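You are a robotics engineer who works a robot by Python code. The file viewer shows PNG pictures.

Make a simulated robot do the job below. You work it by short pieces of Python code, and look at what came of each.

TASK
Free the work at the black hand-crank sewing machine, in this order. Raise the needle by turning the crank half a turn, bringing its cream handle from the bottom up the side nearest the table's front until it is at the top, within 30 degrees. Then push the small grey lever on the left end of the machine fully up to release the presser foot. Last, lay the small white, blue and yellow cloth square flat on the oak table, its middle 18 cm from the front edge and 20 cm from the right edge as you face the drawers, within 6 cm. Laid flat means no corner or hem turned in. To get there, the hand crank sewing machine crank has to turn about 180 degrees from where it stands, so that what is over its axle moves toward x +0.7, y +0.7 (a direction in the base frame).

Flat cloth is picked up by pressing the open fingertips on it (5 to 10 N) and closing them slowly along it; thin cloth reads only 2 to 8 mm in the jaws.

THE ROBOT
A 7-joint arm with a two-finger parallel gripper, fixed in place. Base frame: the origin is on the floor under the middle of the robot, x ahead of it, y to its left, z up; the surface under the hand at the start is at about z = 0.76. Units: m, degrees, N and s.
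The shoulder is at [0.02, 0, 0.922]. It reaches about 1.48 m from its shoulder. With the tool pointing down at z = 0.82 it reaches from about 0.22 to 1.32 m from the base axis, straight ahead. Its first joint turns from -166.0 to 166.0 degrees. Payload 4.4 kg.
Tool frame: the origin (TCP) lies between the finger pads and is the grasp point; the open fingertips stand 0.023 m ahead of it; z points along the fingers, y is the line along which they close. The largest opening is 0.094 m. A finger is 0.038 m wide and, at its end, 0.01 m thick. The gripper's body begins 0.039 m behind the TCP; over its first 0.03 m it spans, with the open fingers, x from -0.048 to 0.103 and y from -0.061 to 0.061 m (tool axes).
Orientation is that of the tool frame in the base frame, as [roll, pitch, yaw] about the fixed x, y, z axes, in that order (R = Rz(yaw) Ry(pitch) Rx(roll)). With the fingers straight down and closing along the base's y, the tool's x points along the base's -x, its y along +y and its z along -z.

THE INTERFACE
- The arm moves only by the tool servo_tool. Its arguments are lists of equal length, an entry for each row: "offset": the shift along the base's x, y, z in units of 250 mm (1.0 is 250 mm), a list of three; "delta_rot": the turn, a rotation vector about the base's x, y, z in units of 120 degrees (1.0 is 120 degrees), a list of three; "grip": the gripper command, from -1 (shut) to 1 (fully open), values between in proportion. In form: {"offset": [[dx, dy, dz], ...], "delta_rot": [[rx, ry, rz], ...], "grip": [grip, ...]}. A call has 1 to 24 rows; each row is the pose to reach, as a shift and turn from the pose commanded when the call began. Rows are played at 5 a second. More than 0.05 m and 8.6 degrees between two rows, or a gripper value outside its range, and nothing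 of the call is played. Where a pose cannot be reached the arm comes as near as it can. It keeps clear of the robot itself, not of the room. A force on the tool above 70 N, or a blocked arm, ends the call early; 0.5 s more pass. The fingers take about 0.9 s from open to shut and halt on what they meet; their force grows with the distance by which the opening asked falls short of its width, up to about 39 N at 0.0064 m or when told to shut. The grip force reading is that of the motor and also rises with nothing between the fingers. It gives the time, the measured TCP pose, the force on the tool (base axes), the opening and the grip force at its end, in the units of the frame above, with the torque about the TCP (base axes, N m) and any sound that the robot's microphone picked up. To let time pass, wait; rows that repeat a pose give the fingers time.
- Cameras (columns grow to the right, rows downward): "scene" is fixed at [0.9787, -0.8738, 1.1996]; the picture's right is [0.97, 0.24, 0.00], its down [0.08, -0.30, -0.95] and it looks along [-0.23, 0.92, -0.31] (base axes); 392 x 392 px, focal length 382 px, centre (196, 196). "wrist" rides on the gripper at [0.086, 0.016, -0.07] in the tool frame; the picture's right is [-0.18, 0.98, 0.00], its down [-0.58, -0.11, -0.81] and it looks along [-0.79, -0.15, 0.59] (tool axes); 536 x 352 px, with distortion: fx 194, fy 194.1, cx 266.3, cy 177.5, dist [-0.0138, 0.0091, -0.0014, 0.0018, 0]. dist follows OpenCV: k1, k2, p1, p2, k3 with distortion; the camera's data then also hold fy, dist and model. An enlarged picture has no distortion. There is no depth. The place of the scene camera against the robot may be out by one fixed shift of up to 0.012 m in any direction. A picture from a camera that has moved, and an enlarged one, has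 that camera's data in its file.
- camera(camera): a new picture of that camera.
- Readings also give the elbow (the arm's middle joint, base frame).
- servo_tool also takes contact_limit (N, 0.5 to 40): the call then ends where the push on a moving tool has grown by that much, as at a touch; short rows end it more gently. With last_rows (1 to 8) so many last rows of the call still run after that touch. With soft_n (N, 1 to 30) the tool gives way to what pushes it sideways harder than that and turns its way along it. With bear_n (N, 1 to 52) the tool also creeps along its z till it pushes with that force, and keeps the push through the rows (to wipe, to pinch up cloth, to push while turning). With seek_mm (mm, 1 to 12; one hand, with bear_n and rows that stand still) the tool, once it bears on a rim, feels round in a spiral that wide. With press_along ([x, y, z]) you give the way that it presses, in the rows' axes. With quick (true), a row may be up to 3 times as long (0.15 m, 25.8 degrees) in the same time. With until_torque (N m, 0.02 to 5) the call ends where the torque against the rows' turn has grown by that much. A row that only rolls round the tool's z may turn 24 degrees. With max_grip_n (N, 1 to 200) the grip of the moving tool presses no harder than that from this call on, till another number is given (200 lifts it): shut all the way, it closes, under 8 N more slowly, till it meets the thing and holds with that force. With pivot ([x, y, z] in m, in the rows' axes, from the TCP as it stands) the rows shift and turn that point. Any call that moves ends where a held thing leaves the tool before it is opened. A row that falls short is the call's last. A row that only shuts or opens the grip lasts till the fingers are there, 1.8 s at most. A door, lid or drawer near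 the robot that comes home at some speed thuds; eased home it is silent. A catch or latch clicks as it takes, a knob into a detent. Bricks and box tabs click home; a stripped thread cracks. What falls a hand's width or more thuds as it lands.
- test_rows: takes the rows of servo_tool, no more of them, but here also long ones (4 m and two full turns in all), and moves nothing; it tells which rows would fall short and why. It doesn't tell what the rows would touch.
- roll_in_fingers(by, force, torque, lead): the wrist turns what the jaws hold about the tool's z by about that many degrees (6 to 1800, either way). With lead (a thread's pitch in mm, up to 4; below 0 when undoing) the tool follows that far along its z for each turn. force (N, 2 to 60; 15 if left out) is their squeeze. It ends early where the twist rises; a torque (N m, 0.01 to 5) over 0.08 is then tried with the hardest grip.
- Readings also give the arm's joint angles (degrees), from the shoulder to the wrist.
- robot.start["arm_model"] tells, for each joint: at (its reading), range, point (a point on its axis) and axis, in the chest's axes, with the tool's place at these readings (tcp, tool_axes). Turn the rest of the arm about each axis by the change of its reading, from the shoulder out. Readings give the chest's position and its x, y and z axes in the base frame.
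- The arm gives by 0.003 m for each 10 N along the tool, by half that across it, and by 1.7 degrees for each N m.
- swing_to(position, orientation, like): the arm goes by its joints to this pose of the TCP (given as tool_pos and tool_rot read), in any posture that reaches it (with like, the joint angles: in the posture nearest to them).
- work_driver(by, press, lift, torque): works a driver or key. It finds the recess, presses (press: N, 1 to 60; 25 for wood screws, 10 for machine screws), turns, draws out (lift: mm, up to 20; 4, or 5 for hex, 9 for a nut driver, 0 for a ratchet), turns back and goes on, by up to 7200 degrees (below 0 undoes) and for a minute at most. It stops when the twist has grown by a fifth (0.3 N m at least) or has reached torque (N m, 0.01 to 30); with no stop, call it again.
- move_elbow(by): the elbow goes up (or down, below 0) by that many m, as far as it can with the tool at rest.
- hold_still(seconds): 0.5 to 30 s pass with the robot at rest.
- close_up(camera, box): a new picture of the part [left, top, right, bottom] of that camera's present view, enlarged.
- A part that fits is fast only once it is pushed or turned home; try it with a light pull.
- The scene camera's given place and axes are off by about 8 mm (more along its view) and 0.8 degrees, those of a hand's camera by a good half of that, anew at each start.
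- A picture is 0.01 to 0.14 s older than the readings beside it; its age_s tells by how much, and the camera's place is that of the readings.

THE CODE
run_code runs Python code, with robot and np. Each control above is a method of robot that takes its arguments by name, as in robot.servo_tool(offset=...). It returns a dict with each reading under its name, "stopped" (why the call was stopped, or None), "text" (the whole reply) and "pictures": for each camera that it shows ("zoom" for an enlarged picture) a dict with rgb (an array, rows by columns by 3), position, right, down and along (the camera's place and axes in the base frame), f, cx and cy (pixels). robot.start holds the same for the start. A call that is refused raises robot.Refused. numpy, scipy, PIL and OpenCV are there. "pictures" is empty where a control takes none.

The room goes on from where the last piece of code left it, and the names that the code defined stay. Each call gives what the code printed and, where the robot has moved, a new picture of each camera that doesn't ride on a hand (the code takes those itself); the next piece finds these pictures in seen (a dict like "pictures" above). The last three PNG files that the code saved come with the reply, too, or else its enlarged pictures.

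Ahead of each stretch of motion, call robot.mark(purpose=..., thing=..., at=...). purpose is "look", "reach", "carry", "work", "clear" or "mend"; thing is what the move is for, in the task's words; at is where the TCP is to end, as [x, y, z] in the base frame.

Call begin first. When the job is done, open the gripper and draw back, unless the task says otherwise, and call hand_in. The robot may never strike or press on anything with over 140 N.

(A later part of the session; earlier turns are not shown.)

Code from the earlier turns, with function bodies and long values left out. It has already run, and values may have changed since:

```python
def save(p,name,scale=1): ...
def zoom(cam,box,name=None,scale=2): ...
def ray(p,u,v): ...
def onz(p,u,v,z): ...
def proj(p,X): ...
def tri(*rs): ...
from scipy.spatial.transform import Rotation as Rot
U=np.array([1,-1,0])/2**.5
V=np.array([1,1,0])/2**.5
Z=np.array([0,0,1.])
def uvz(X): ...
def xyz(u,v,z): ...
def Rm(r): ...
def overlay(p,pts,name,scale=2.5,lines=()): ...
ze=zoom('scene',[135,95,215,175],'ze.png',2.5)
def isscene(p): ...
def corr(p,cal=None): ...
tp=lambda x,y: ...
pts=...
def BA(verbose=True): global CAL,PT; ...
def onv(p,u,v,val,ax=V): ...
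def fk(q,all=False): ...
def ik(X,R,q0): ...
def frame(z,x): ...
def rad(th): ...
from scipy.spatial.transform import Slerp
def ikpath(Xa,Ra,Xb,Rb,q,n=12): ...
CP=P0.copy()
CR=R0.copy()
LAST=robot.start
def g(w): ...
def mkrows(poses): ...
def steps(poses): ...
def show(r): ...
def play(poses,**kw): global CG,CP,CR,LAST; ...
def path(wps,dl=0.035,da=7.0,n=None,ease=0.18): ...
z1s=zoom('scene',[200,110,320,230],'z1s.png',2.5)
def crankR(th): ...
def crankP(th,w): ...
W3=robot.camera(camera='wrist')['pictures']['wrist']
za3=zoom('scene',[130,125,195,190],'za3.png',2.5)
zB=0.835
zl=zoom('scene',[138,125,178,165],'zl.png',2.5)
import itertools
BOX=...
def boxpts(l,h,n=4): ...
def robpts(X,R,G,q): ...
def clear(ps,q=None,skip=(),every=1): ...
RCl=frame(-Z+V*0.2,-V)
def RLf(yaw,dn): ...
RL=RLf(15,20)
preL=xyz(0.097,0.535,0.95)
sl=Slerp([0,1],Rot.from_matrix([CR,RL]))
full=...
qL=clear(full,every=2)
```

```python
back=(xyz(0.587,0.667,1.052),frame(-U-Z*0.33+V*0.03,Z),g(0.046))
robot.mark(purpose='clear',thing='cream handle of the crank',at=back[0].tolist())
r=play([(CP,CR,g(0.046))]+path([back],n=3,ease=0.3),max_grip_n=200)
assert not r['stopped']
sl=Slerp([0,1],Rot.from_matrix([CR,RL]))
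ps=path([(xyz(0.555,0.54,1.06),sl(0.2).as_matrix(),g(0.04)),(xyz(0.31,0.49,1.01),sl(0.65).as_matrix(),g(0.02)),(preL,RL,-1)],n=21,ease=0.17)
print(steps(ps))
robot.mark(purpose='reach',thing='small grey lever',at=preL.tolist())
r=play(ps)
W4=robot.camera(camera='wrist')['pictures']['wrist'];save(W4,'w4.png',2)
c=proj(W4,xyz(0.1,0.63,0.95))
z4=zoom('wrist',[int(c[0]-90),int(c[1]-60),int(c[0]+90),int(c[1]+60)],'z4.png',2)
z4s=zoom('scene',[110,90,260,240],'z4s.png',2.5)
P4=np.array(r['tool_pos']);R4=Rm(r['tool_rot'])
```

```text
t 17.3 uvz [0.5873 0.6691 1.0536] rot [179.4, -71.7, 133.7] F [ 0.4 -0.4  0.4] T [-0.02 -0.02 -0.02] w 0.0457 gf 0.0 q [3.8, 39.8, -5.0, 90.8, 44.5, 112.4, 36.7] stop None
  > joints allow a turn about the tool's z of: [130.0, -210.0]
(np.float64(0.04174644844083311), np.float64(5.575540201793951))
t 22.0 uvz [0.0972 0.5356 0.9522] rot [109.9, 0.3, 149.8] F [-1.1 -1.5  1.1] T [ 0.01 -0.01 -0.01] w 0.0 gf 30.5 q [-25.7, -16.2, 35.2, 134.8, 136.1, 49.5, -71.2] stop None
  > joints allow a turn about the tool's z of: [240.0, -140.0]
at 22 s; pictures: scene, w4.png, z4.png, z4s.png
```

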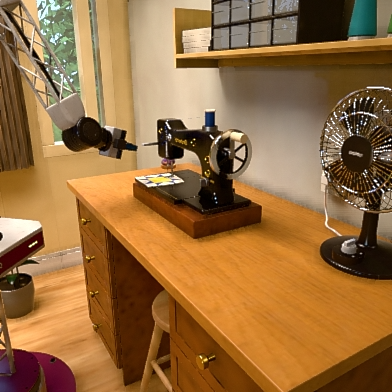

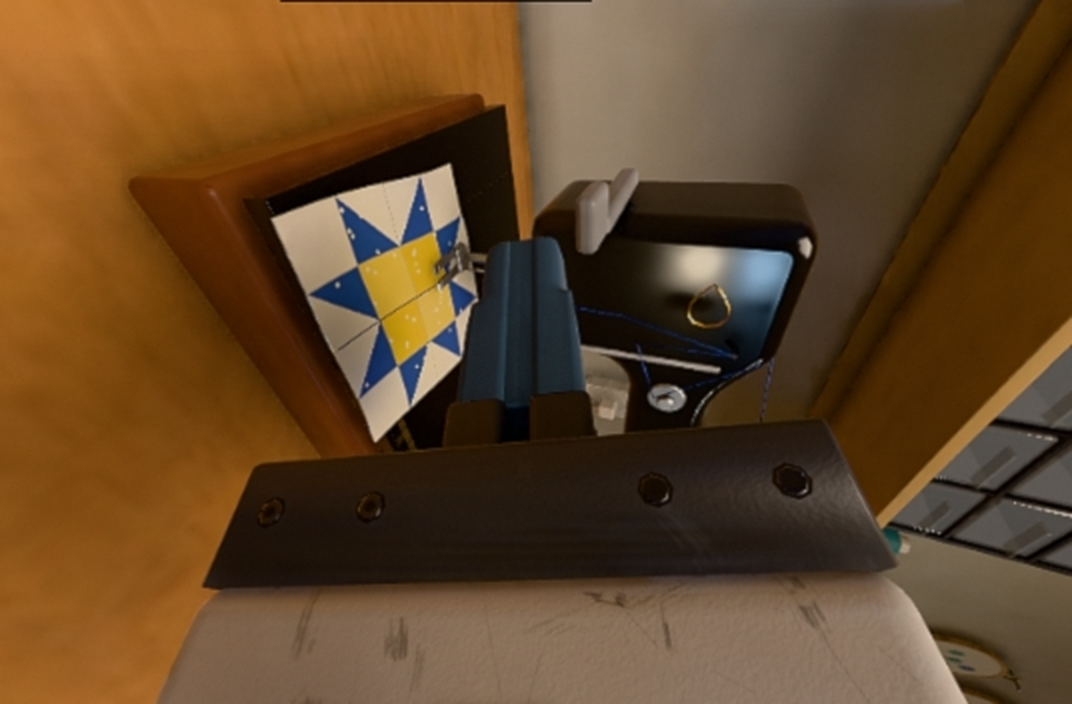

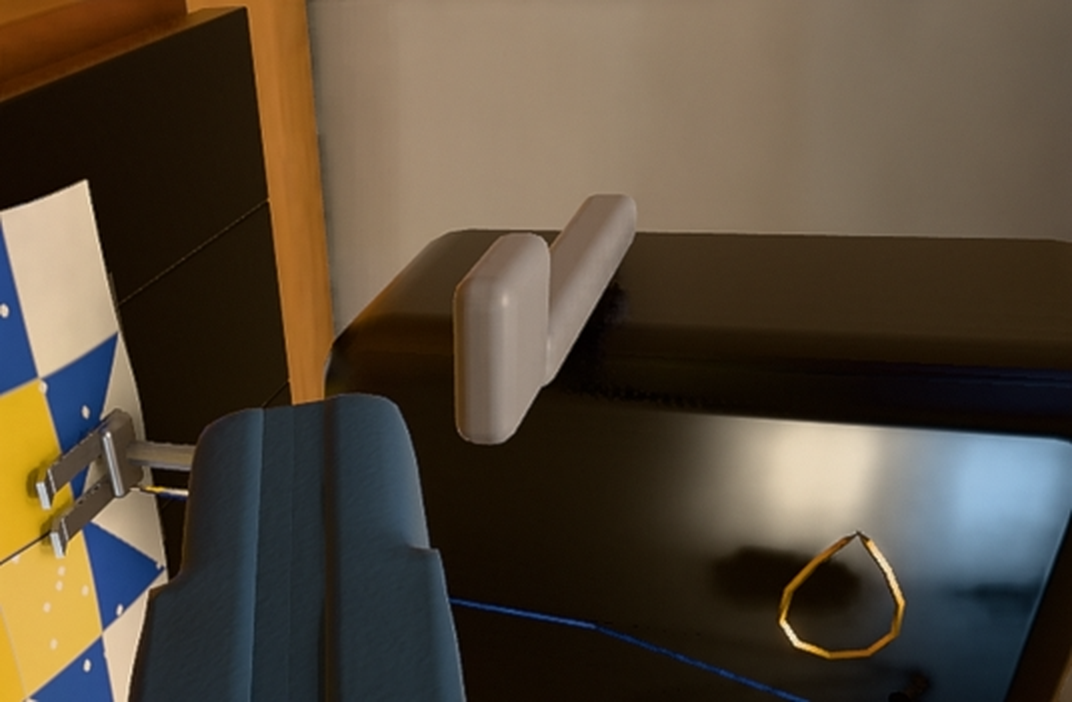

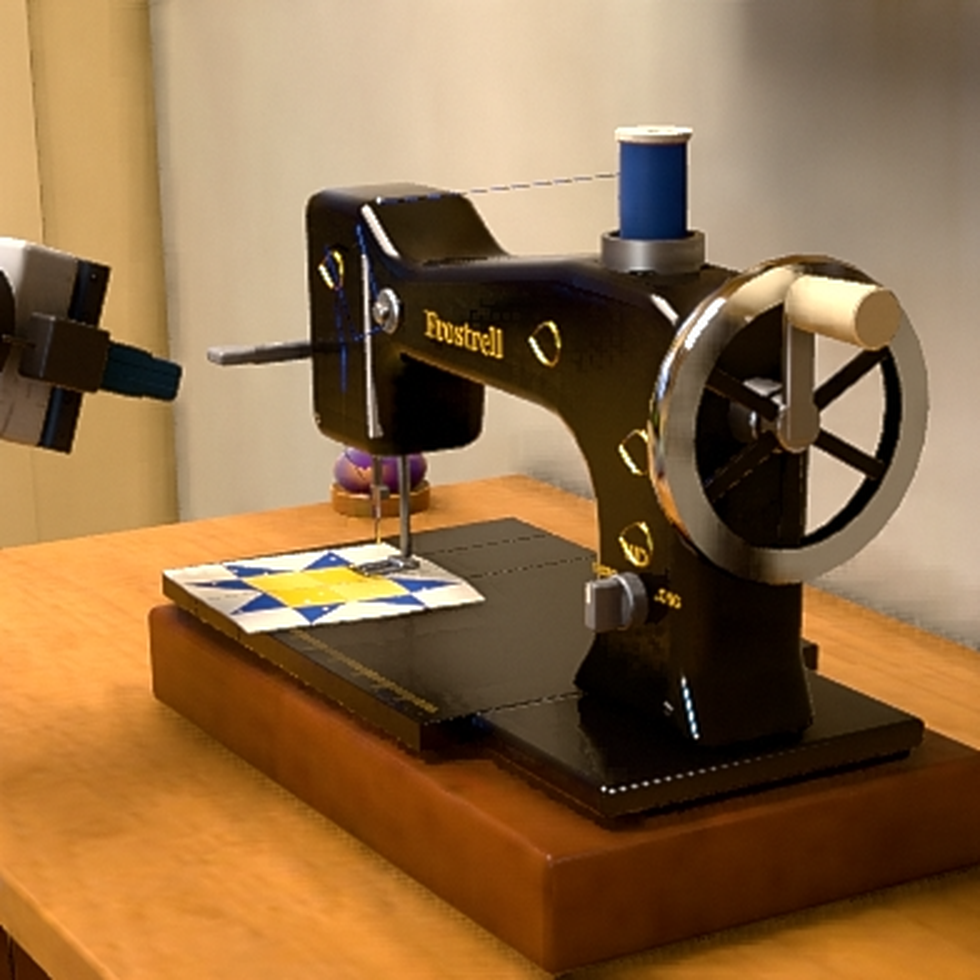

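```python
pts['cFL']=[(W4,272/2,218/2),(za3,75/2.5,792/2.5)]
pts['cFR']=[(W4,375/2,442/2),(za3,272/2.5,934/2.5)]
pts['cBL']=[(z4,87/2,181/2),(za3,582/2.5,726/2.5)]
pts['bedBL']=[(z4,246/2,8/2),(za3,882/2.5,666/2.5),(W3,628/2,30/2)]
pts['levtip']=[(z4,480/2,362/2),(zl,118/2.5,483/2.5)]
pts['tension']=[(W4,664/2,401/2),(zl,727/2.5,313/2.5)]
BA()
zt=PT['levtip'][2]
for n,(a,b) in dict(tipL=(480,283),tipR=(482,442),padrearL=(524,235),rearL=(608,195)).items():
    print(n,uvz(onz(corr(z4),a/2,b/2,zt)))
for uu in (0.085,0.09,0.095,0.1): print(uu,'rear',uvz(onv(z4,608/2,195/2,uu,U)))
print('head left rear',uvz(onv(z4,800/2,234/2,0.70)),'head front-left',uvz(onv(z4,800/2,385/2,0.636)),uvz(onv(za3,415/2.5,280/2.5,0.636)))
```

```text
cal scene [-0.0001  0.0009  0.0157] [-0.194  -0.0928  0.4278] wrist [-0.0015 -0.0021  0.0045] [0.3098 0.3734 0.0784] cost 9.587552159174415
spool [0.3891 0.6695 1.087 ] [array([0.2, 0.5]), array([-0.4,  0.4])]
baseFR [0.4954 0.5532 0.8043] [array([-0.5, -0.8]), array([ 3.9, -0.3])]
corner [0.9966 0.4024 0.7608] [array([0.3, 0.4]), array([-0.4,  0.2])]
hub [0.4934 0.6684 0.9805] [array([0., 0.]), array([-0.,  0.])]
bedFR [0.3678 0.5598 0.8359] [array([0.1, 0.1]), array([-0.1,  0. ])]
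fanlogo [0.7973 0.7655 1.0256] [array([-0.1, -0.5]), array([ 0.2, -0.4])]
fanknob [0.7971 0.7836 0.8242] [array([0.1, 0.4]), array([-0.3,  0.3])]
hend [0.5456 0.6704 0.9296] [array([ 0.3, -0.4]), array([ 0.3, -0.3])]
hubface [0.4973 0.6706 0.9799] [array([-0.,  0.]), array([-0.,  0.])]
cFL [0.0752 0.5589 0.8352] [array([ 0.4, -0.1]), array([-0.5,  0.4])]
cFR [0.2044 0.5514 0.8354] [array([-0.,  0.]), array([ 0., -0.])]
cBL [0.088  0.6852 0.8363] [array([-0.3,  0.1]), array([ 0.1, -0.3])]
bedBL [0.0693 0.779  0.834 ] [array([0.1, 0.1]), array([-0.5,  0.2]), array([ 0.5, -0.1])]
levtip [0.0841 0.5915 0.95  ] [array([-0.9,  0.1]), array([ 0.1, -0.7])]
tension [0.2015 0.6291 0.9871] [array([-0.5,  0. ]), array([ 0. , -0.8])]
tipL [0.0749 0.5923 0.95  ]
tipR [0.0955 0.5933 0.95  ]
padrearL [0.0757 0.6137 0.95  ]
rearL [0.0869 0.6754 0.95  ]
0.085 rear [0.085  0.6681 0.9512]
0.09 rear [0.09   0.6871 0.948 ]
0.095 rear [0.095  0.706  0.9447]
0.1 rear [0.1    0.725  0.9414]
head left rear [0.0999 0.7    0.9822] head front-left [0.1027 0.636  0.9872] [0.1082 0.636  0.9529]
at 22 s; pictures: none, as the robot has not moved
```

```python
BOX['head']=([0.10,0.634,0.905],[0.19,0.708,1.04]);BOX['lever']=([0.075,0.591,0.9465],[0.095,0.68,0.954])
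Ct=np.array([-0.012,0.0105,0.023])
def levP(a):
    u=0.084-0.004*np.clip(a/70,0,1);a=np.radians(a)
    return (xyz(u,0.672-0.063*np.cos(a),0.95+0.063*np.sin(a))-RL@Ct,RL,-1)
st=(xyz(0.084,0.609,0.931)-RL@Ct,RL,-1)
ps=path([(st[0]-V*0.024+U*0.004+Z*0.002,RL,-1),st],n=6,ease=0.3)
clear(ps)
clear([levP(a) for a in (0,30,50,70,90)],skip=('lever',))
robot.mark(purpose='reach',thing='small grey lever',at=st[0].tolist())
r=play(ps)
W5=robot.camera(camera='wrist')['pictures']['wrist'];save(W5,'w5.png',2)
z5s=zoom('scene',[120,110,200,190],'z5s.png',2.5)
```

```text
0 [0.095 0.537 0.947] [-26. -16.  36. 135. 137.  50. -72.] 0.0 [(0.027, 'f1', 'lever'), (0.032, 'f2', 'lever')]
1 [0.089 0.544 0.938] [-27. -15.  37. 134. 139.  50. -73.] 0.0 [(0.019, 'f1', 'lever'), (0.027, 'f2', 'lever')]
2 [0.084 0.554 0.932] [-28. -14.  37. 133. 140.  50. -74.] 0.0 [(0.013, 'f1', 'lever'), (0.025, 'f2', 'lever')]
3 [0.081 0.566 0.93 ] [-29. -13.  38. 132. 141.  50. -74.] 0.0 [(0.013, 'f1', 'lever'), (0.025, 'f2', 'lever')]
4 [0.079 0.577 0.929] [-30. -13.  38. 130. 142.  50. -74.] 0.0 [(0.007, 'f1', 'lever'), (0.019, 'f2', 'lever')]
5 [0.079 0.582 0.929] [-30. -12.  38. 130. 142.  50. -74.] 0.0 [(0.007, 'f1', 'lever'), (0.018, 'f2', 'lever')]
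0 [0.079 0.582 0.948] [-30. -13.  36. 131. 141.  48. -73.] 0.0 [(0.025, 'f1', 'head'), (0.028, 'f2', 'head')]
1 [0.077 0.59  0.979] [-31. -14.  33. 131. 139.  45. -69.] 0.0 [(0.018, 'f1', 'head'), (0.021, 'f2', 'head')]
2 [0.076 0.604 0.996] [-31. -14.  32. 130. 139.  43. -68.] 0.0 [(0.012, 'f1', 'head'), (0.012, 'f2', 'head')]
3 [0.075 0.623 1.007] [-32. -13.  31. 128. 138.  42. -67.] 0.0 [(0.008, 'f1', 'head'), (0.008, 'f2', 'head')]
4 [0.075 0.645 1.011] [-33. -12.  31. 126. 139.  41. -66.] 0.0 [(0.002, 'f1', 'head'), (0.003, 'f2', 'head')]
t 23.5 uvz [0.0797 0.5813 0.929 ] rot [109.9, 0.2, 149.9] F [ 0.1 -0.8  0. ] T [-0.    0.03  0.04] w 0.0 gf 30.6 q [-30.1, -12.5, 38.0, 129.8, 142.2, 49.4, -74.3] stop None
  > joints allow a turn about the tool's z of: [250.0, -130.0]
at 24 s; pictures: scene, w5.png, z5s.png
```

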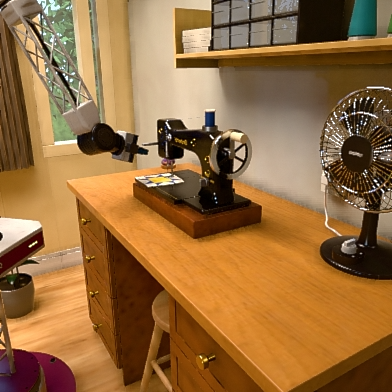

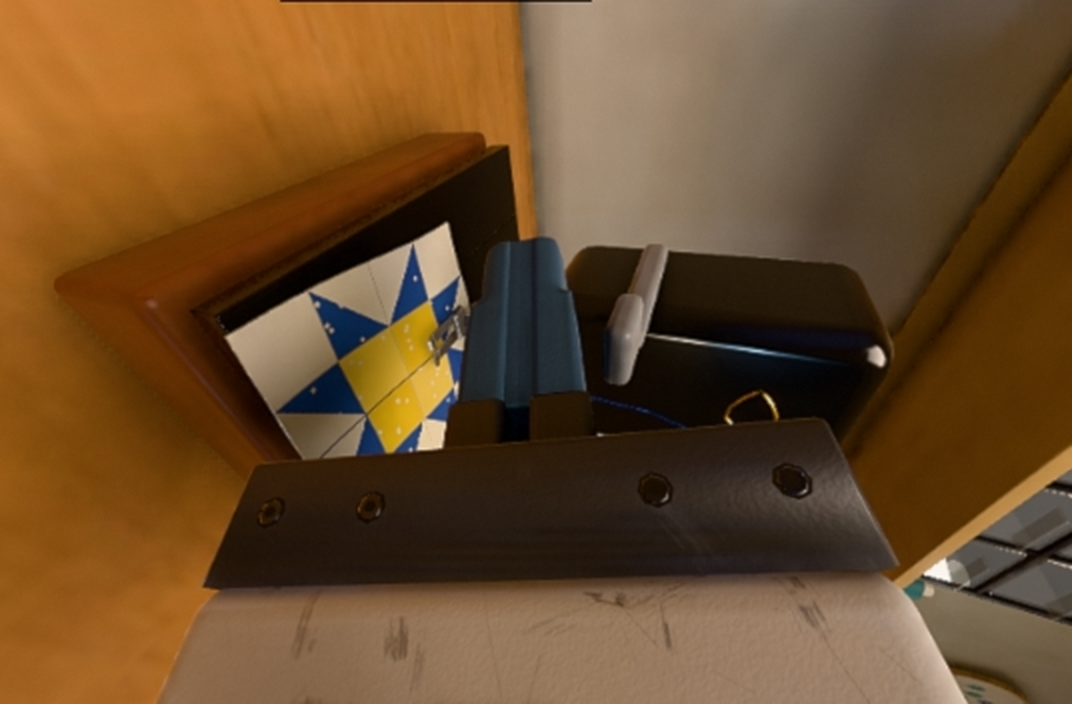

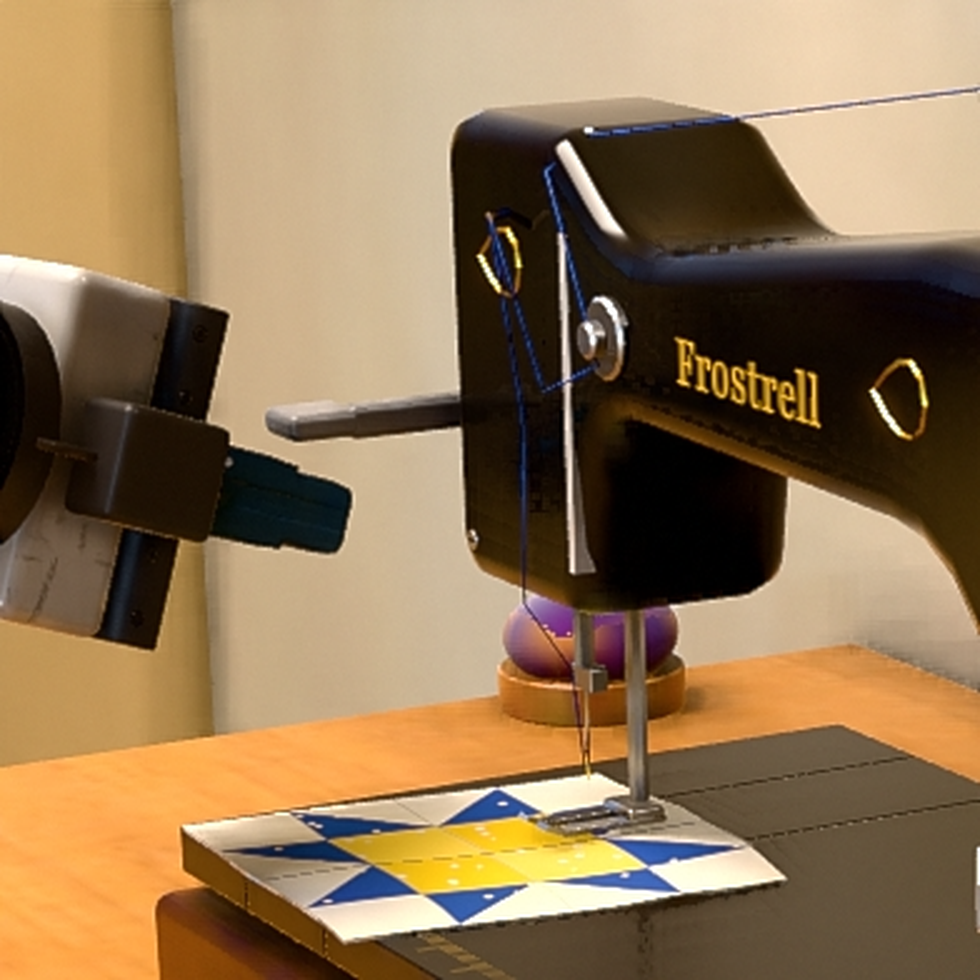

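```python
ps=[(st[0]+Z*d,RL,-1) for d in (0.004,0.008,0.012,0.016)]+[levP(a) for a in np.linspace(1,70,20)]
robot.mark(purpose='work',thing='small grey lever',at=levP(55)[0].tolist())
r=play(ps,contact_limit=9)
W6=robot.camera(camera='wrist')['pictures']['wrist'];save(W6,'w6.png',2)
z6s=zoom('scene',[120,110,200,190],'z6s.png',2.5)
```

```text
t 27.6 uvz [0.0757 0.5969 0.9905] rot [110.0, 0.2, 149.8] F [-0.9 -1.6 -2.2] T [-0.04  0.02  0.  ] w 0.0 gf 30.2 q [-31.1, -15.2, 33.4, 129.9, 138.9, 43.4, -68.4] stop stopped in row 18: the force on the tool changed by as much as was asked; the commanded pose now lies on the row's line, as far along as the tool got
  > joints allow a turn about the tool's z of: [240.0, -140.0]
  > heard: click
  > stopped in row 18: the force on the tool changed by as much as was asked; the commanded pose now lies on the row's line, as far along as the tool got
at 28 s; pictures: scene, w6.png, z6s.png
```

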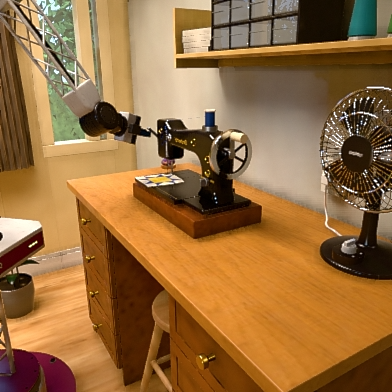

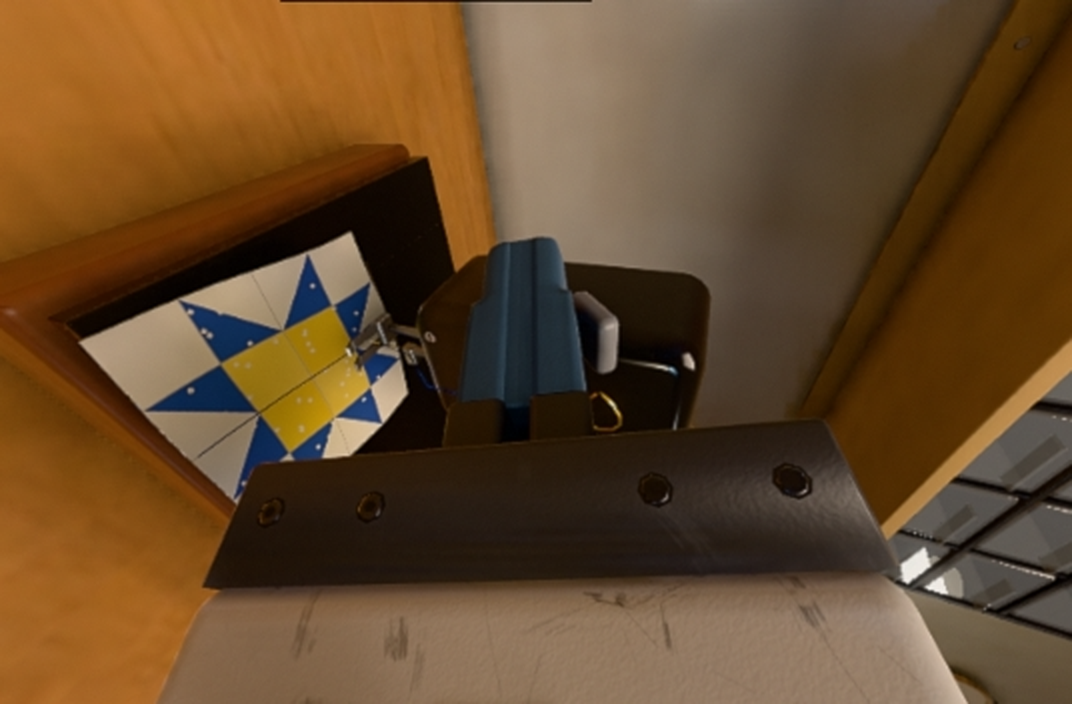

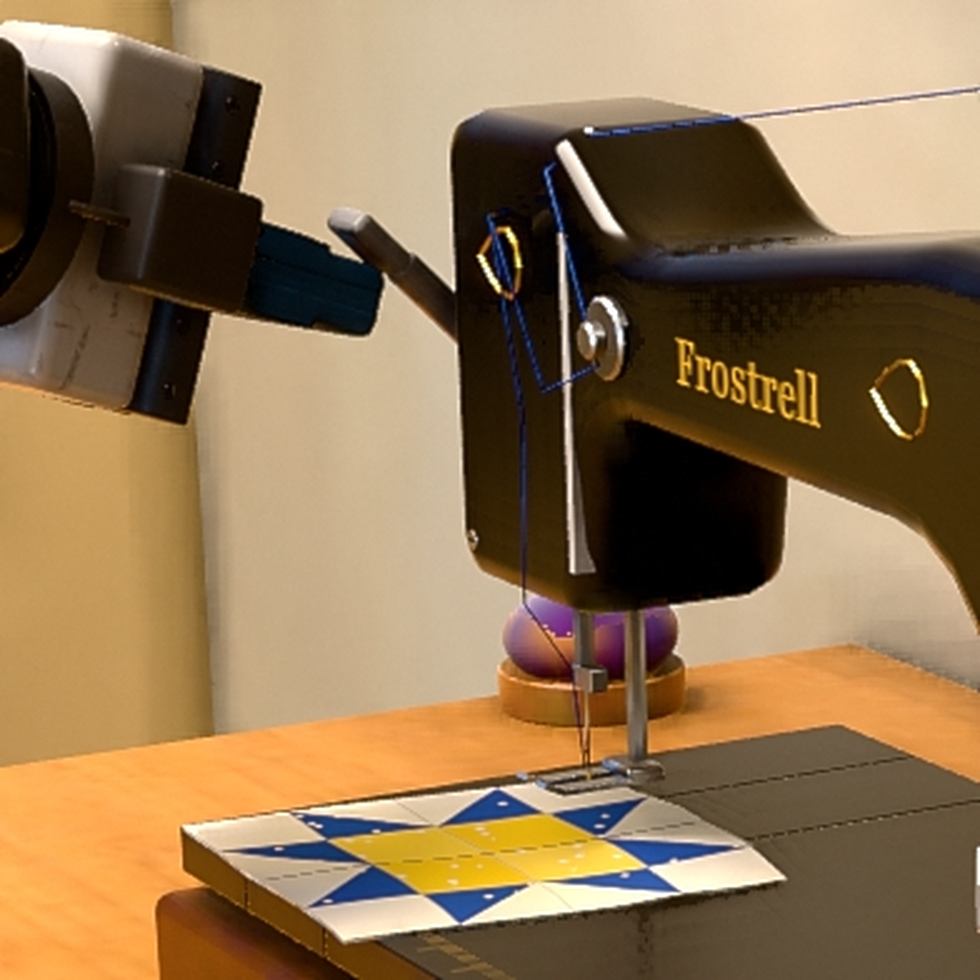

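```python
a=uvz(onv(z5s,280/2.5,425/2.5,0.085,U));b=uvz(onv(z6s,345/2.5,220/2.5,0.085,U));d=b-a
print(a,b,'angle',np.degrees(2*np.arctan(d[1]/d[2])),'foot lift',onv(z6s,640/2.5,770/2.5,0.138,U)[2]-onv(z5s,641/2.5,812/2.5,0.138,U)[2])
print('takeup',uvz(tri(ray(corr(W4),736/2,356/2),ray(corr(zl),538/2.5,65/2.5))[0]), 'ring',uvz(tri(ray(corr(z4),842/2,603/2),ray(corr(zl),563/2.5,155/2.5))[0]))
BOX['lever']=([0.075,0.610,0.998],[0.095,0.63,1.01]);BOX['lever2']=([0.075,0.626,0.95],[0.095,0.68,1.0])
BOX['takeup']=([0.16,0.622,0.97],[0.22,0.64,1.02])
def robpts(X,R,G,q):
    w=(G+1)/2*0.094
    parts=dict(f1=boxpts([-.019,w/2,-.04],[.019,w/2+.012,.023]),f2=boxpts([-.019,-w/2-.012,-.04],[.019,-w/2,.023]),body=boxpts([-.026,-.061,-.11],[.026,.061,-.039],6),side=boxpts([-.048,-.02,-.095],[0,.02,-.045]),cam=boxpts([.072,-.003,-.097],[.112,.035,-.058]))
    return {k:X+v@R.T for k,v in parts.items()},fk(q,True)[2]
RCl=frame(-Z+V*np.tan(np.radians(6)),-V-U*0.05)
tipC=xyz(0.142,0.583,0.836); atC=tipC-0.023*RCl[:,2]
preC=atC-0.014*RCl[:,2]
b1=(CP-V*0.03-Z*0.008,RL,-1)
sl=Slerp([0,1],Rot.from_matrix([RL,RCl]))
Rmid=Rot.from_rotvec(V*np.radians(8)).as_matrix()@sl(0.5).as_matrix()
print(uvz(Rmid[:,2]),uvz(sl(0.5).as_matrix()[:,2]))
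ps=path([b1,(xyz(0.105,0.55,0.94),sl(0.5).as_matrix(),g(0.028)),(preC,RCl,g(0.055))],n=22,ease=0.17)
print(steps(ps)); qC=clear(ps)
print(robot.test_rows(**mkrows(ps))['text'])
```

```text
[0.085  0.5913 0.9499] [0.085  0.614  1.0054] angle 44.525857511070214 foot lift 0.012475045535684348
takeup [0.1568 0.6242 1.015 ] ring [0.1394 0.6358 0.9995]
[-0.428   0.5361 -0.7276] [-0.3225  0.5361 -0.7801]
(np.float64(0.013713272452814533), np.float64(5.498293659383972))
0 [0.076 0.593 0.99 ] [-31. -16.  33. 130. 139.  44. -69.] 0.0 [(0.003, 'f1', 'lever2'), (0.005, 'f1', 'lever')]
1 [0.076 0.579 0.987] [-31. -16.  34. 131. 139.  44. -69.] 0.0 [(0.008, 'f1', 'lever'), (0.017, 'f1', 'lever2')]
2 [0.076 0.567 0.982] [-30. -17.  34. 133. 138.  45. -69.] 0.0 [(0.018, 'f1', 'lever'), (0.03, 'f1', 'lever2')]
3 [0.076 0.563 0.977] [-29. -16.  33. 133. 132.  43. -69.] 0.0 [(0.024, 'f1', 'lever'), (0.032, 'f1', 'lever2')]
4 [0.078 0.559 0.972] [-29. -15.  31. 133. 126.  41. -68.] 0.0 [(0.028, 'f1', 'lever'), (0.035, 'f1', 'lever2')]
5 [0.081 0.556 0.967] [-28. -14.  30. 133. 120.  39. -67.] 0.0 [(0.033, 'f1', 'lever'), (0.036, 'f1', 'lever2')]
6 [0.085 0.554 0.962] [-27. -13.  28. 134. 113.  37. -66.] 0.0 [(0.037, 'f1', 'lever'), (0.037, 'f1', 'lever2')]
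7 [0.089 0.552 0.958] [-27. -12.  26. 134. 106.  35. -64.] 0.0 [(0.038, 'f1', 'lever2'), (0.041, 'f1', 'lever')]
8 [0.094 0.551 0.953] [-26. -10.  24. 134.  99.  33. -62.] 0.0 [(0.039, 'f1', 'lever2'), (0.045, 'f1', 'lever')]
9 [0.098 0.55  0.949] [-26.  -9.  22. 134.  92.  31. -60.] 0.0 [(0.039, 'f1', 'lever2'), (0.043, 'body', 'lever')]
10 [0.103 0.55  0.943] [-26.  -7.  20. 135.  85.  30. -57.] 0.0 [(0.039, 'body', 'lever'), (0.039, 'f1', 'lever2')]
11 [0.107 0.55  0.937] [-27.  -5.  18. 135.  77.  28. -54.] 0.0 [(0.036, 'body', 'lever'), (0.041, 'f1', 'lever2')]
12 [0.111 0.551 0.931] [-27.  -3.  16. 135.  70.  27. -51.] 0.0 [(0.033, 'body', 'lever'), (0.043, 'f1', 'lever2')]
13 [0.115 0.553 0.924] [-27.  -1.  14. 135.  61.  25. -47.] 0.0 [(0.031, 'body', 'lever'), (0.046, 'body', 'lever2')]
14 [0.119 0.555 0.916] [-28.   1.  12. 135.  52.  24. -42.] 0.0 [(0.032, 'body', 'lever'), (0.042, 'side', 'takeup')]
15 [0.123 0.559 0.909] [-29.   3.  10. 135.  43.  24. -37.] 0.0 [(0.032, 'body', 'lever'), (0.037, 'side', 'takeup')]
16 [0.128 0.563 0.901] [-29.   5.   9. 135.  34.  23. -31.] 0.0 [(0.03, 'body', 'lever'), (0.031, 'side', 'takeup')]
17 [0.132 0.567 0.892] [-30.   6.   8. 134.  24.  23. -25.] 0.0 [(0.025, 'side', 'takeup'), (0.026, 'side', 'head')]
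18 [0.136 0.572 0.884] [-31.   8.   8. 134.  15.  24. -20.] 0.0 [(0.017, 'side', 'takeup'), (0.017, 'wrist', 'takeup')]
19 [0.139 0.576 0.878] [-31.   9.   8. 133.   8.  24. -16.] 0.0 [(0.008, 'wrist', 'takeup'), (0.012, 'side', 'takeup')]
20 [0.141 0.578 0.874] [-32.  10.   8. 133.   5.  24. -14.] 0.0 [(0.002, 'wrist', 'takeup'), (0.006, 'wrist', 'head')]
21 [0.142 0.579 0.873] [-32.  10.   8. 132.   3.  24. -13.] 0.0 [(0.0, 'wrist', 'takeup'), (0.004, 'wrist', 'head')]
every row is in reach
at 28 s; pictures: scene
```

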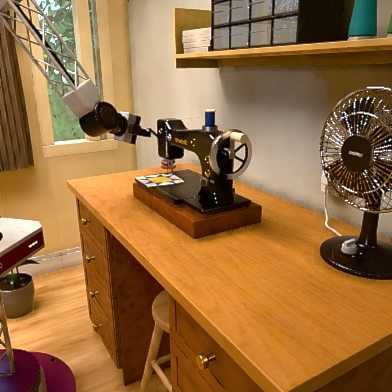

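```python
preC=atC-0.02*RCl[:,2]-V*0.008
ps=path([b1,(xyz(0.105,0.55,0.94),sl(0.5).as_matrix(),g(0.028)),(preC,RCl,g(0.055))],n=20,ease=0.17)
print(steps(ps))
robot.mark(purpose='reach',thing='cloth square',at=atC.tolist())
r=play(ps)
W7=robot.camera(camera='wrist')['pictures']['wrist']
fp=[[atC+RCl@np.array([x,s*y,0.023]) for x,y in((-.019,.0275),(.019,.0275),(.019,.038),(-.019,.038),(-.019,.0275))] for s in(-1,1)]
overlay(corr(W7),[],'w7.png',2,fp)
z7s=zoom('scene',[100,85,210,195],'z7s.png',2.5)
```

```text
(np.float64(0.01628424421836602), np.float64(6.036995736516038))
t 32.2 uvz [0.1438 0.5706 0.8788] rot [179.5, 6.0, -138.0] F [-0.1 -0.3  0.2] T [-0.01  0.01  0.  ] w 0.0559 gf 0.1 q [-31.4, 8.7, 7.7, 133.0, 3.7, 25.0, -13.9] stop None
  > joints allow a turn about the tool's z of: [180.0, -150.0]
at 32 s; pictures: scene, w7.png, z7s.png
```

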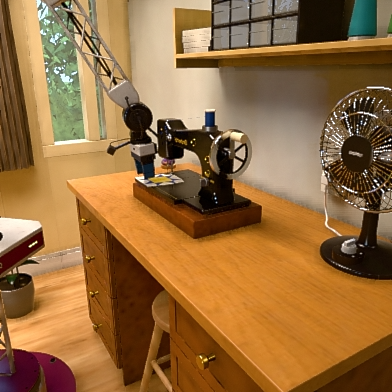

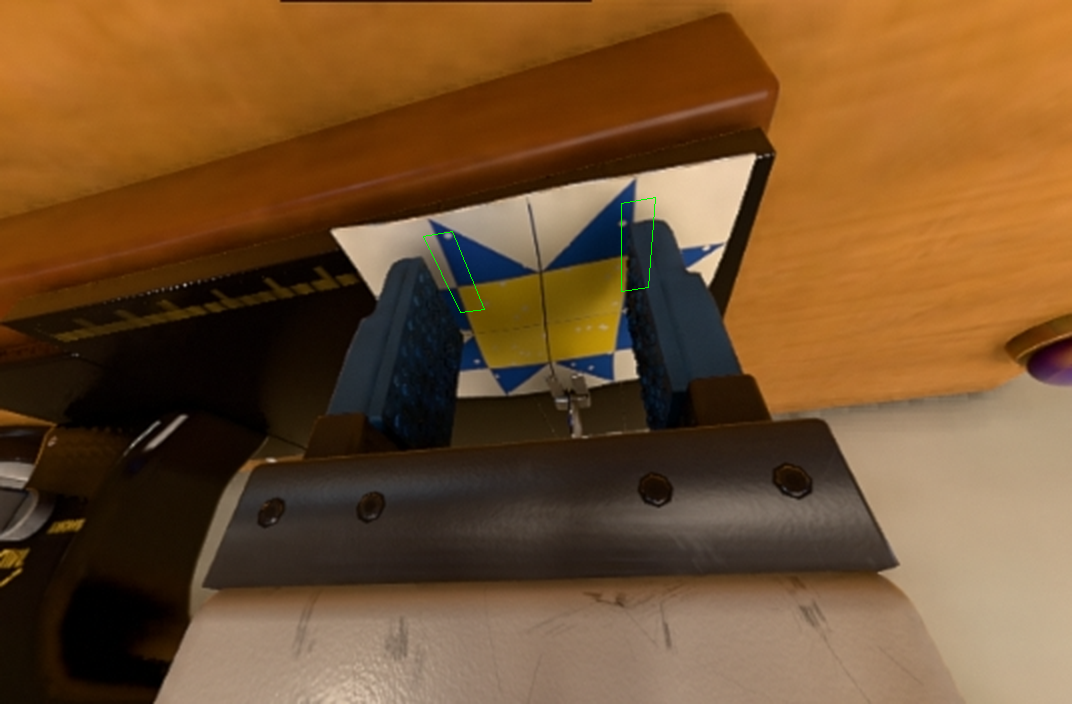

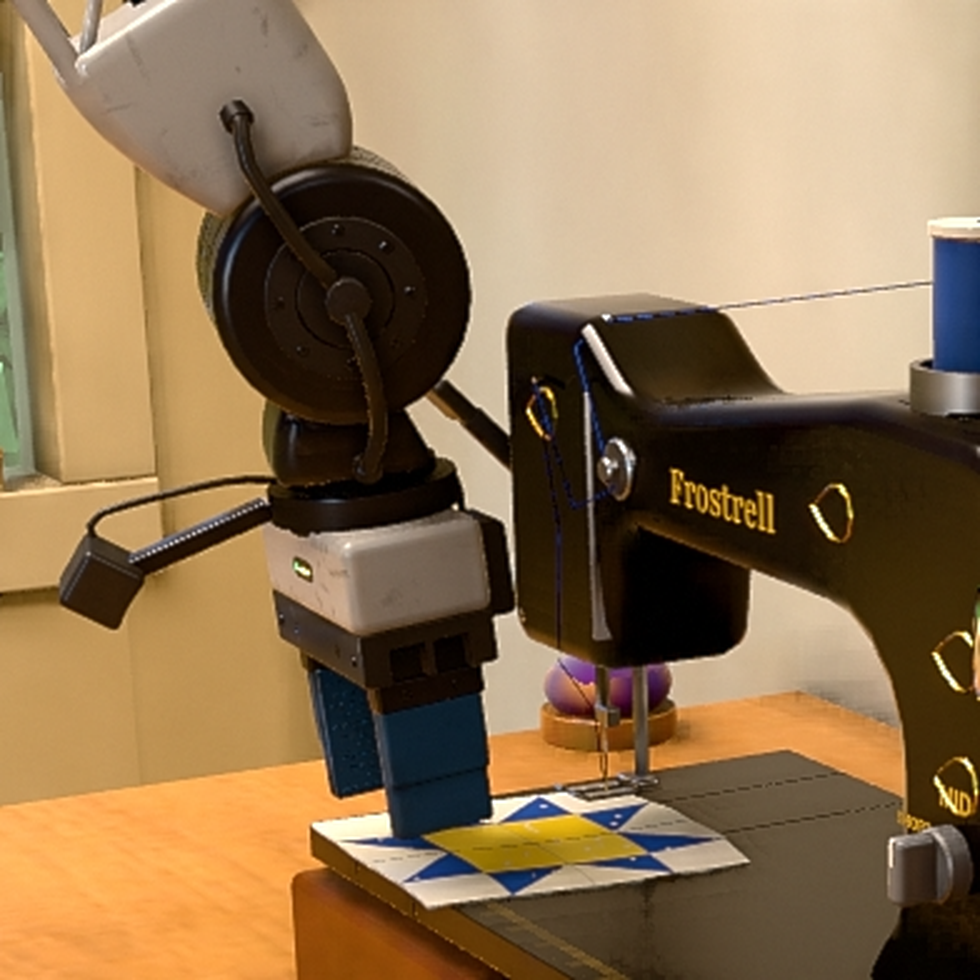

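```python
def drum(q):
    X,R,P=fk(q,True); f=P[5]-P[4]; a=np.cross(f,R[:,2]); return P[5],a/np.linalg.norm(a)
c,a=drum(np.array([5.3, 48.3, -4.8, 88.9, 46.6, 115.3, -146.9]))
for h in (0.03,0.04,0.05,0.06): print(h,proj(corr(z1s),c-a*h)*2.5, '(face centre seen near 800,735)')
RCl=frame(-Z+V*np.tan(np.radians(4.5)),-V-U*0.05)
tipC=xyz(0.144,0.581,0.836); atC=tipC-0.023*RCl[:,2]
q,_,_=ik(atC,RCl,np.array(LAST['joint angles'])); c,a=drum(q)
for n,p_ in dict(lever=(0.095,0.612,1.006),head=(0.108,0.636,1.03),head2=(0.14,0.636,1.034),take=(0.157,0.623,1.015)).items():
    d=xyz(*p_)-c; print(n,'axial',d@a,'radial',np.linalg.norm(d-a*(d@a)))
```

```text
0.03 [884.9205 692.0491] (face centre seen near 800,735)
0.04 [859.9097 719.7573] (face centre seen near 800,735)
0.05 [834.7044 747.6808] (face centre seen near 800,735)
0.06 [809.3024 775.8224] (face centre seen near 800,735)
lever axial 0.0590065879350736 radial 0.04428491340706414
head axial 0.053354130326332815 radial 0.0589400636717652
head2 axial 0.022594824836159485 radial 0.06710889081785597
take axial 0.0023587551132408326 radial 0.062503509397334
at 32 s; pictures: none, as the robot has not moved
```

```python
RCl=frame(-Z+V*np.tan(np.radians(5)),-V-U*0.05)
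tipC=xyz(0.1445,0.581,0.836); atC=tipC-0.023*RCl[:,2]
G=g(0.055)
ps=path([(atC+Z*0.008,RCl,G)],n=3,ease=0.01)+[(atC+Z*d,RCl,G) for d in np.arange(0.006,-0.0081,-0.002)]
r=play(ps,contact_limit=5)
W8=robot.camera(camera='wrist')['pictures']['wrist'];save(W8,'w8.png',2)
z8s=zoom('scene',[100,85,210,195],'z8s.png',2.5)
```

```text
t 34.2 uvz [0.1455 0.5795 0.8612] rot [179.6, 4.8, -137.8] F [-1.1 -0.3  0.9] T [-0.02  0.04 -0.04] w 0.0527 gf 0.0 q [-31.5, 10.6, 8.4, 131.8, 3.0, 24.8, -13.2] stop stopped in row 8: the force on the tool changed by as much as was asked; the commanded pose now lies on the row's line, as far along as the tool got
  > joints allow a turn about the tool's z of: [180.0, -150.0]
  > stopped in row 8: the force on the tool changed by as much as was asked; the commanded pose now lies on the row's line, as far along as the tool got
at 34 s; pictures: scene, w8.png, z8s.png
```

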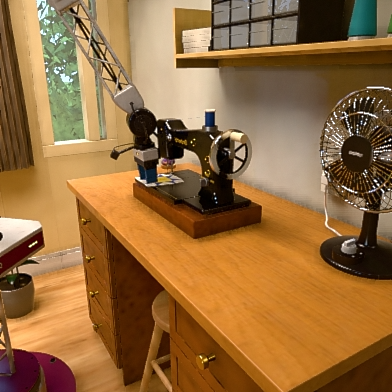

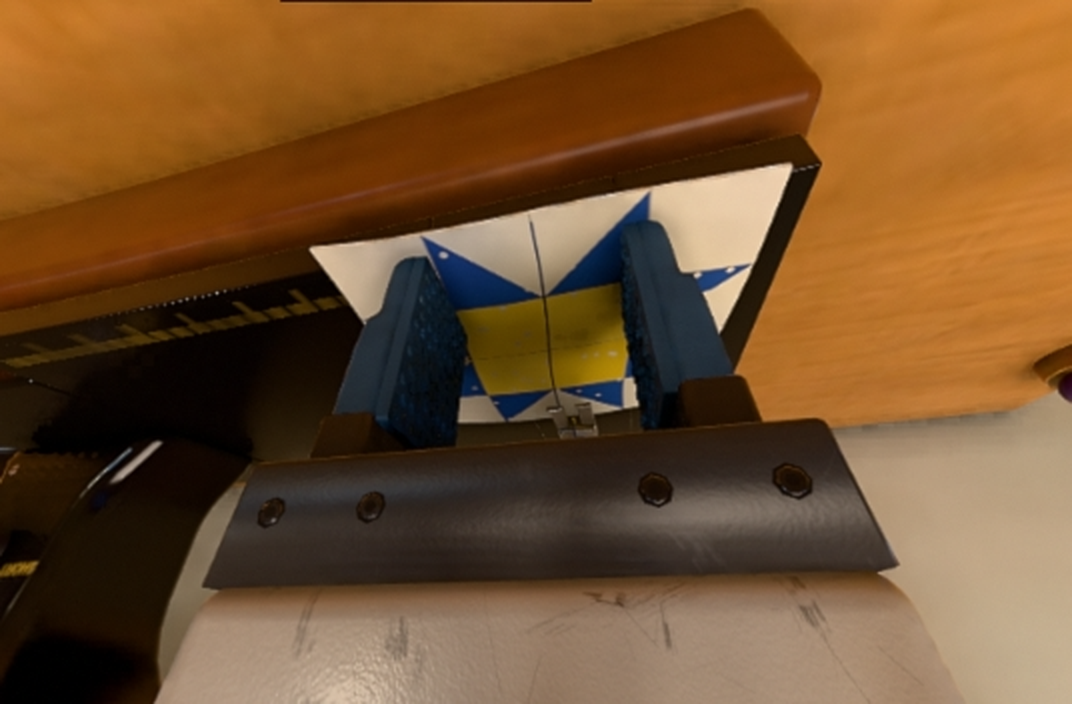

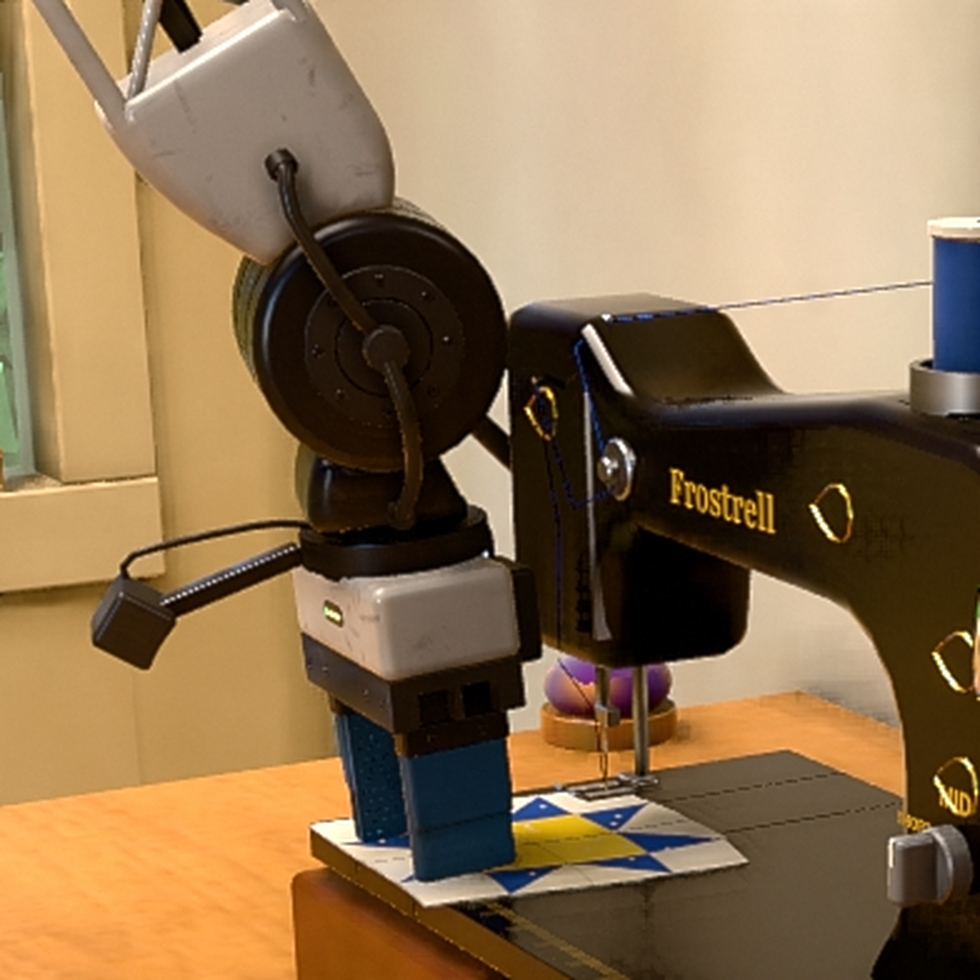

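```python
robot.mark(purpose='reach',thing='cloth square',at=CP.tolist())
ps=[(CP,CR,g(0.0527))]*3+[(CP,CR,g(w)) for w in np.linspace(0.0527,0,14)[1:]]
r=play(ps,bear_n=7)
W9=robot.camera(camera='wrist')['pictures']['wrist'];save(W9,'w9.png',2)
z9s=zoom('scene',[125,140,195,210],'z9s.png',2.5)
```

```text
t 44.5 uvz [0.1458 0.58   0.8644] rot [179.8, 4.5, -138.0] F [ 0.3  1.1 12.2] T [-0.11 -0.06  0.01] w 0.0068 gf 28.2 q [-31.5, 10.3, 8.5, 131.6, 2.3, 25.2, -12.5] stop None
  > mean force: [-0.37, 0.03, 7.56]
  > joints allow a turn about the tool's z of: [180.0, -150.0]
at 44 s; pictures: scene, w9.png, z9s.png
```

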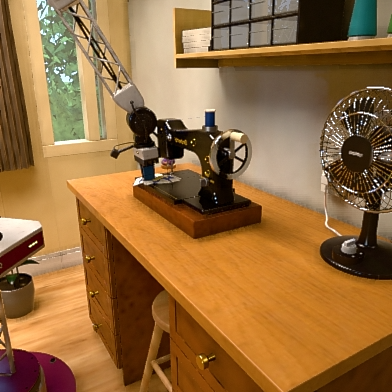

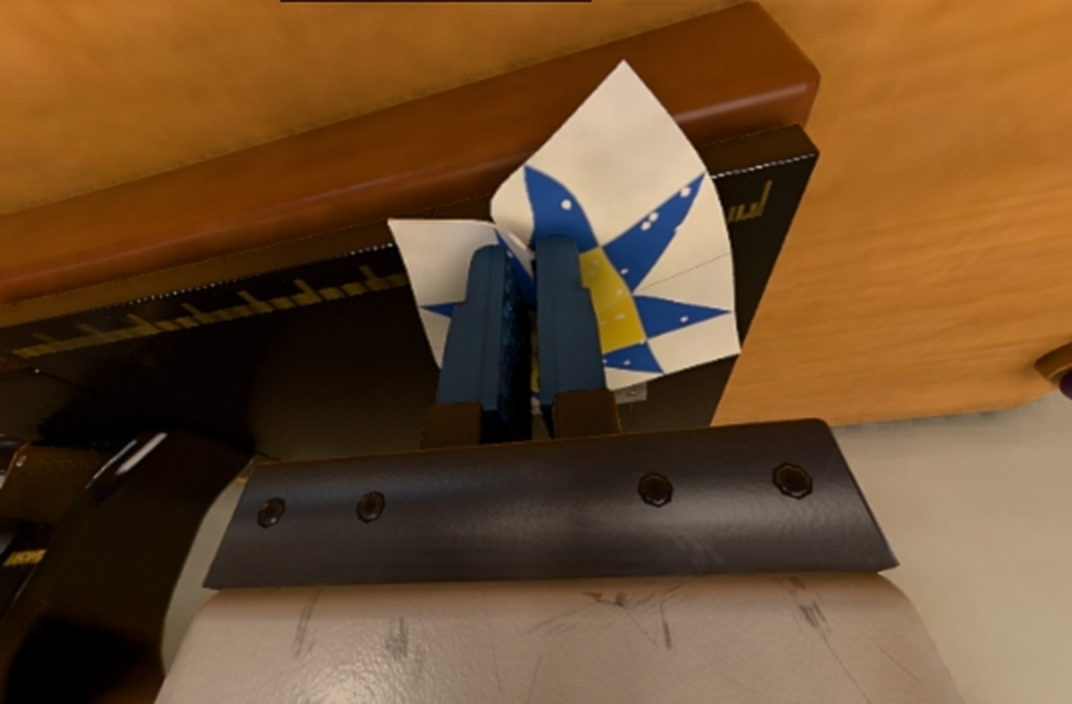

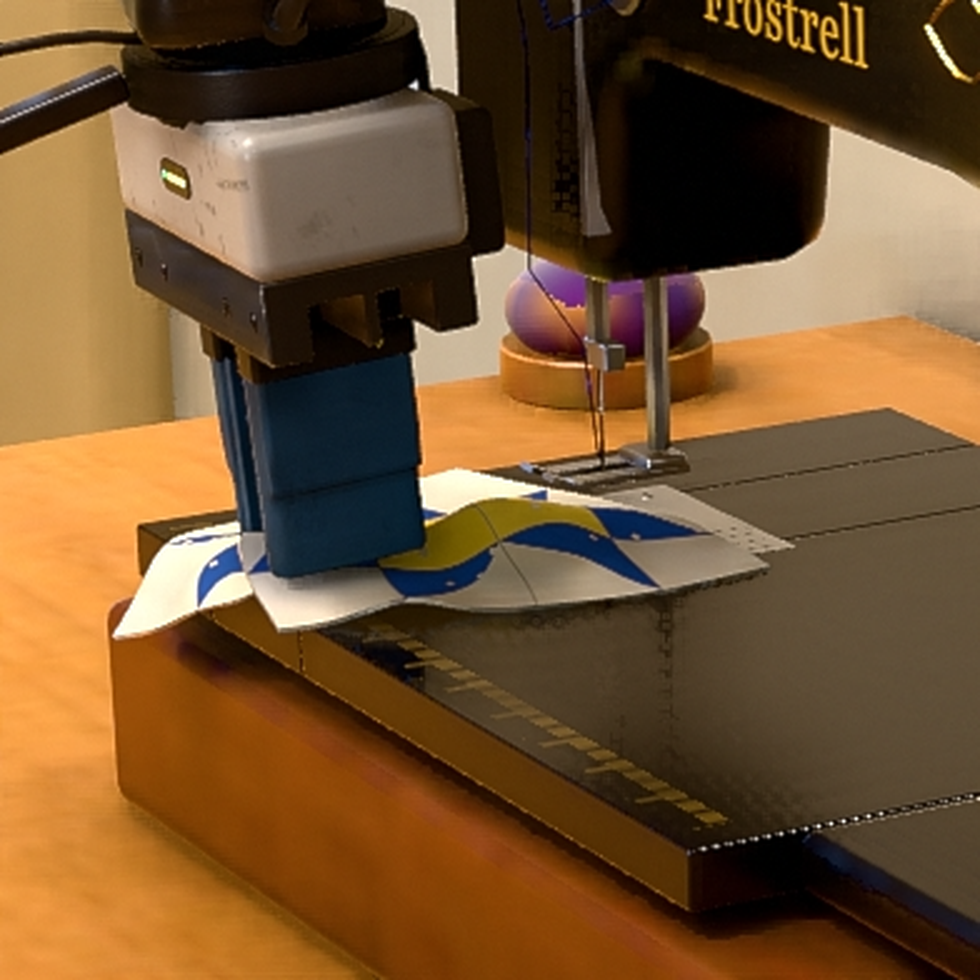

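```python
TGT=xyz(0.998-0.20,0.401+0.18,0.76)
robot.mark(purpose='carry',thing='cloth square',at=(TGT-V*0.037+Z*0.027).tolist())
ps=path([(xyz(0.1458,0.577,0.871),RCl,-1),(xyz(0.147,0.525,0.878),RCl,-1),(xyz(0.19,0.485,0.95),RCl,-1)],n=14,ease=0.3)
print(steps(ps))
r=play(ps)
W10=robot.camera(camera='wrist')['pictures']['wrist'];save(W10,'w10.png',2)
z10s=zoom('scene',[80,120,190,230],'z10s.png',2.5)
```

```text
(np.float64(0.018314073164376155), np.float64(0.37993047307716066))
t 47.5 uvz [0.1898 0.4837 0.9471] rot [179.6, 5.3, -138.0] F [-0.1 -0.1  0.4] T [0.02 0.02 0.02] w 0.0026 gf 12.3 q [-23.8, -3.2, 10.1, 135.9, 3.8, 32.4, -21.3] stop None
  > joints allow a turn about the tool's z of: [190.0, -150.0]
at 48 s; pictures: scene, w10.png, z10s.png
```

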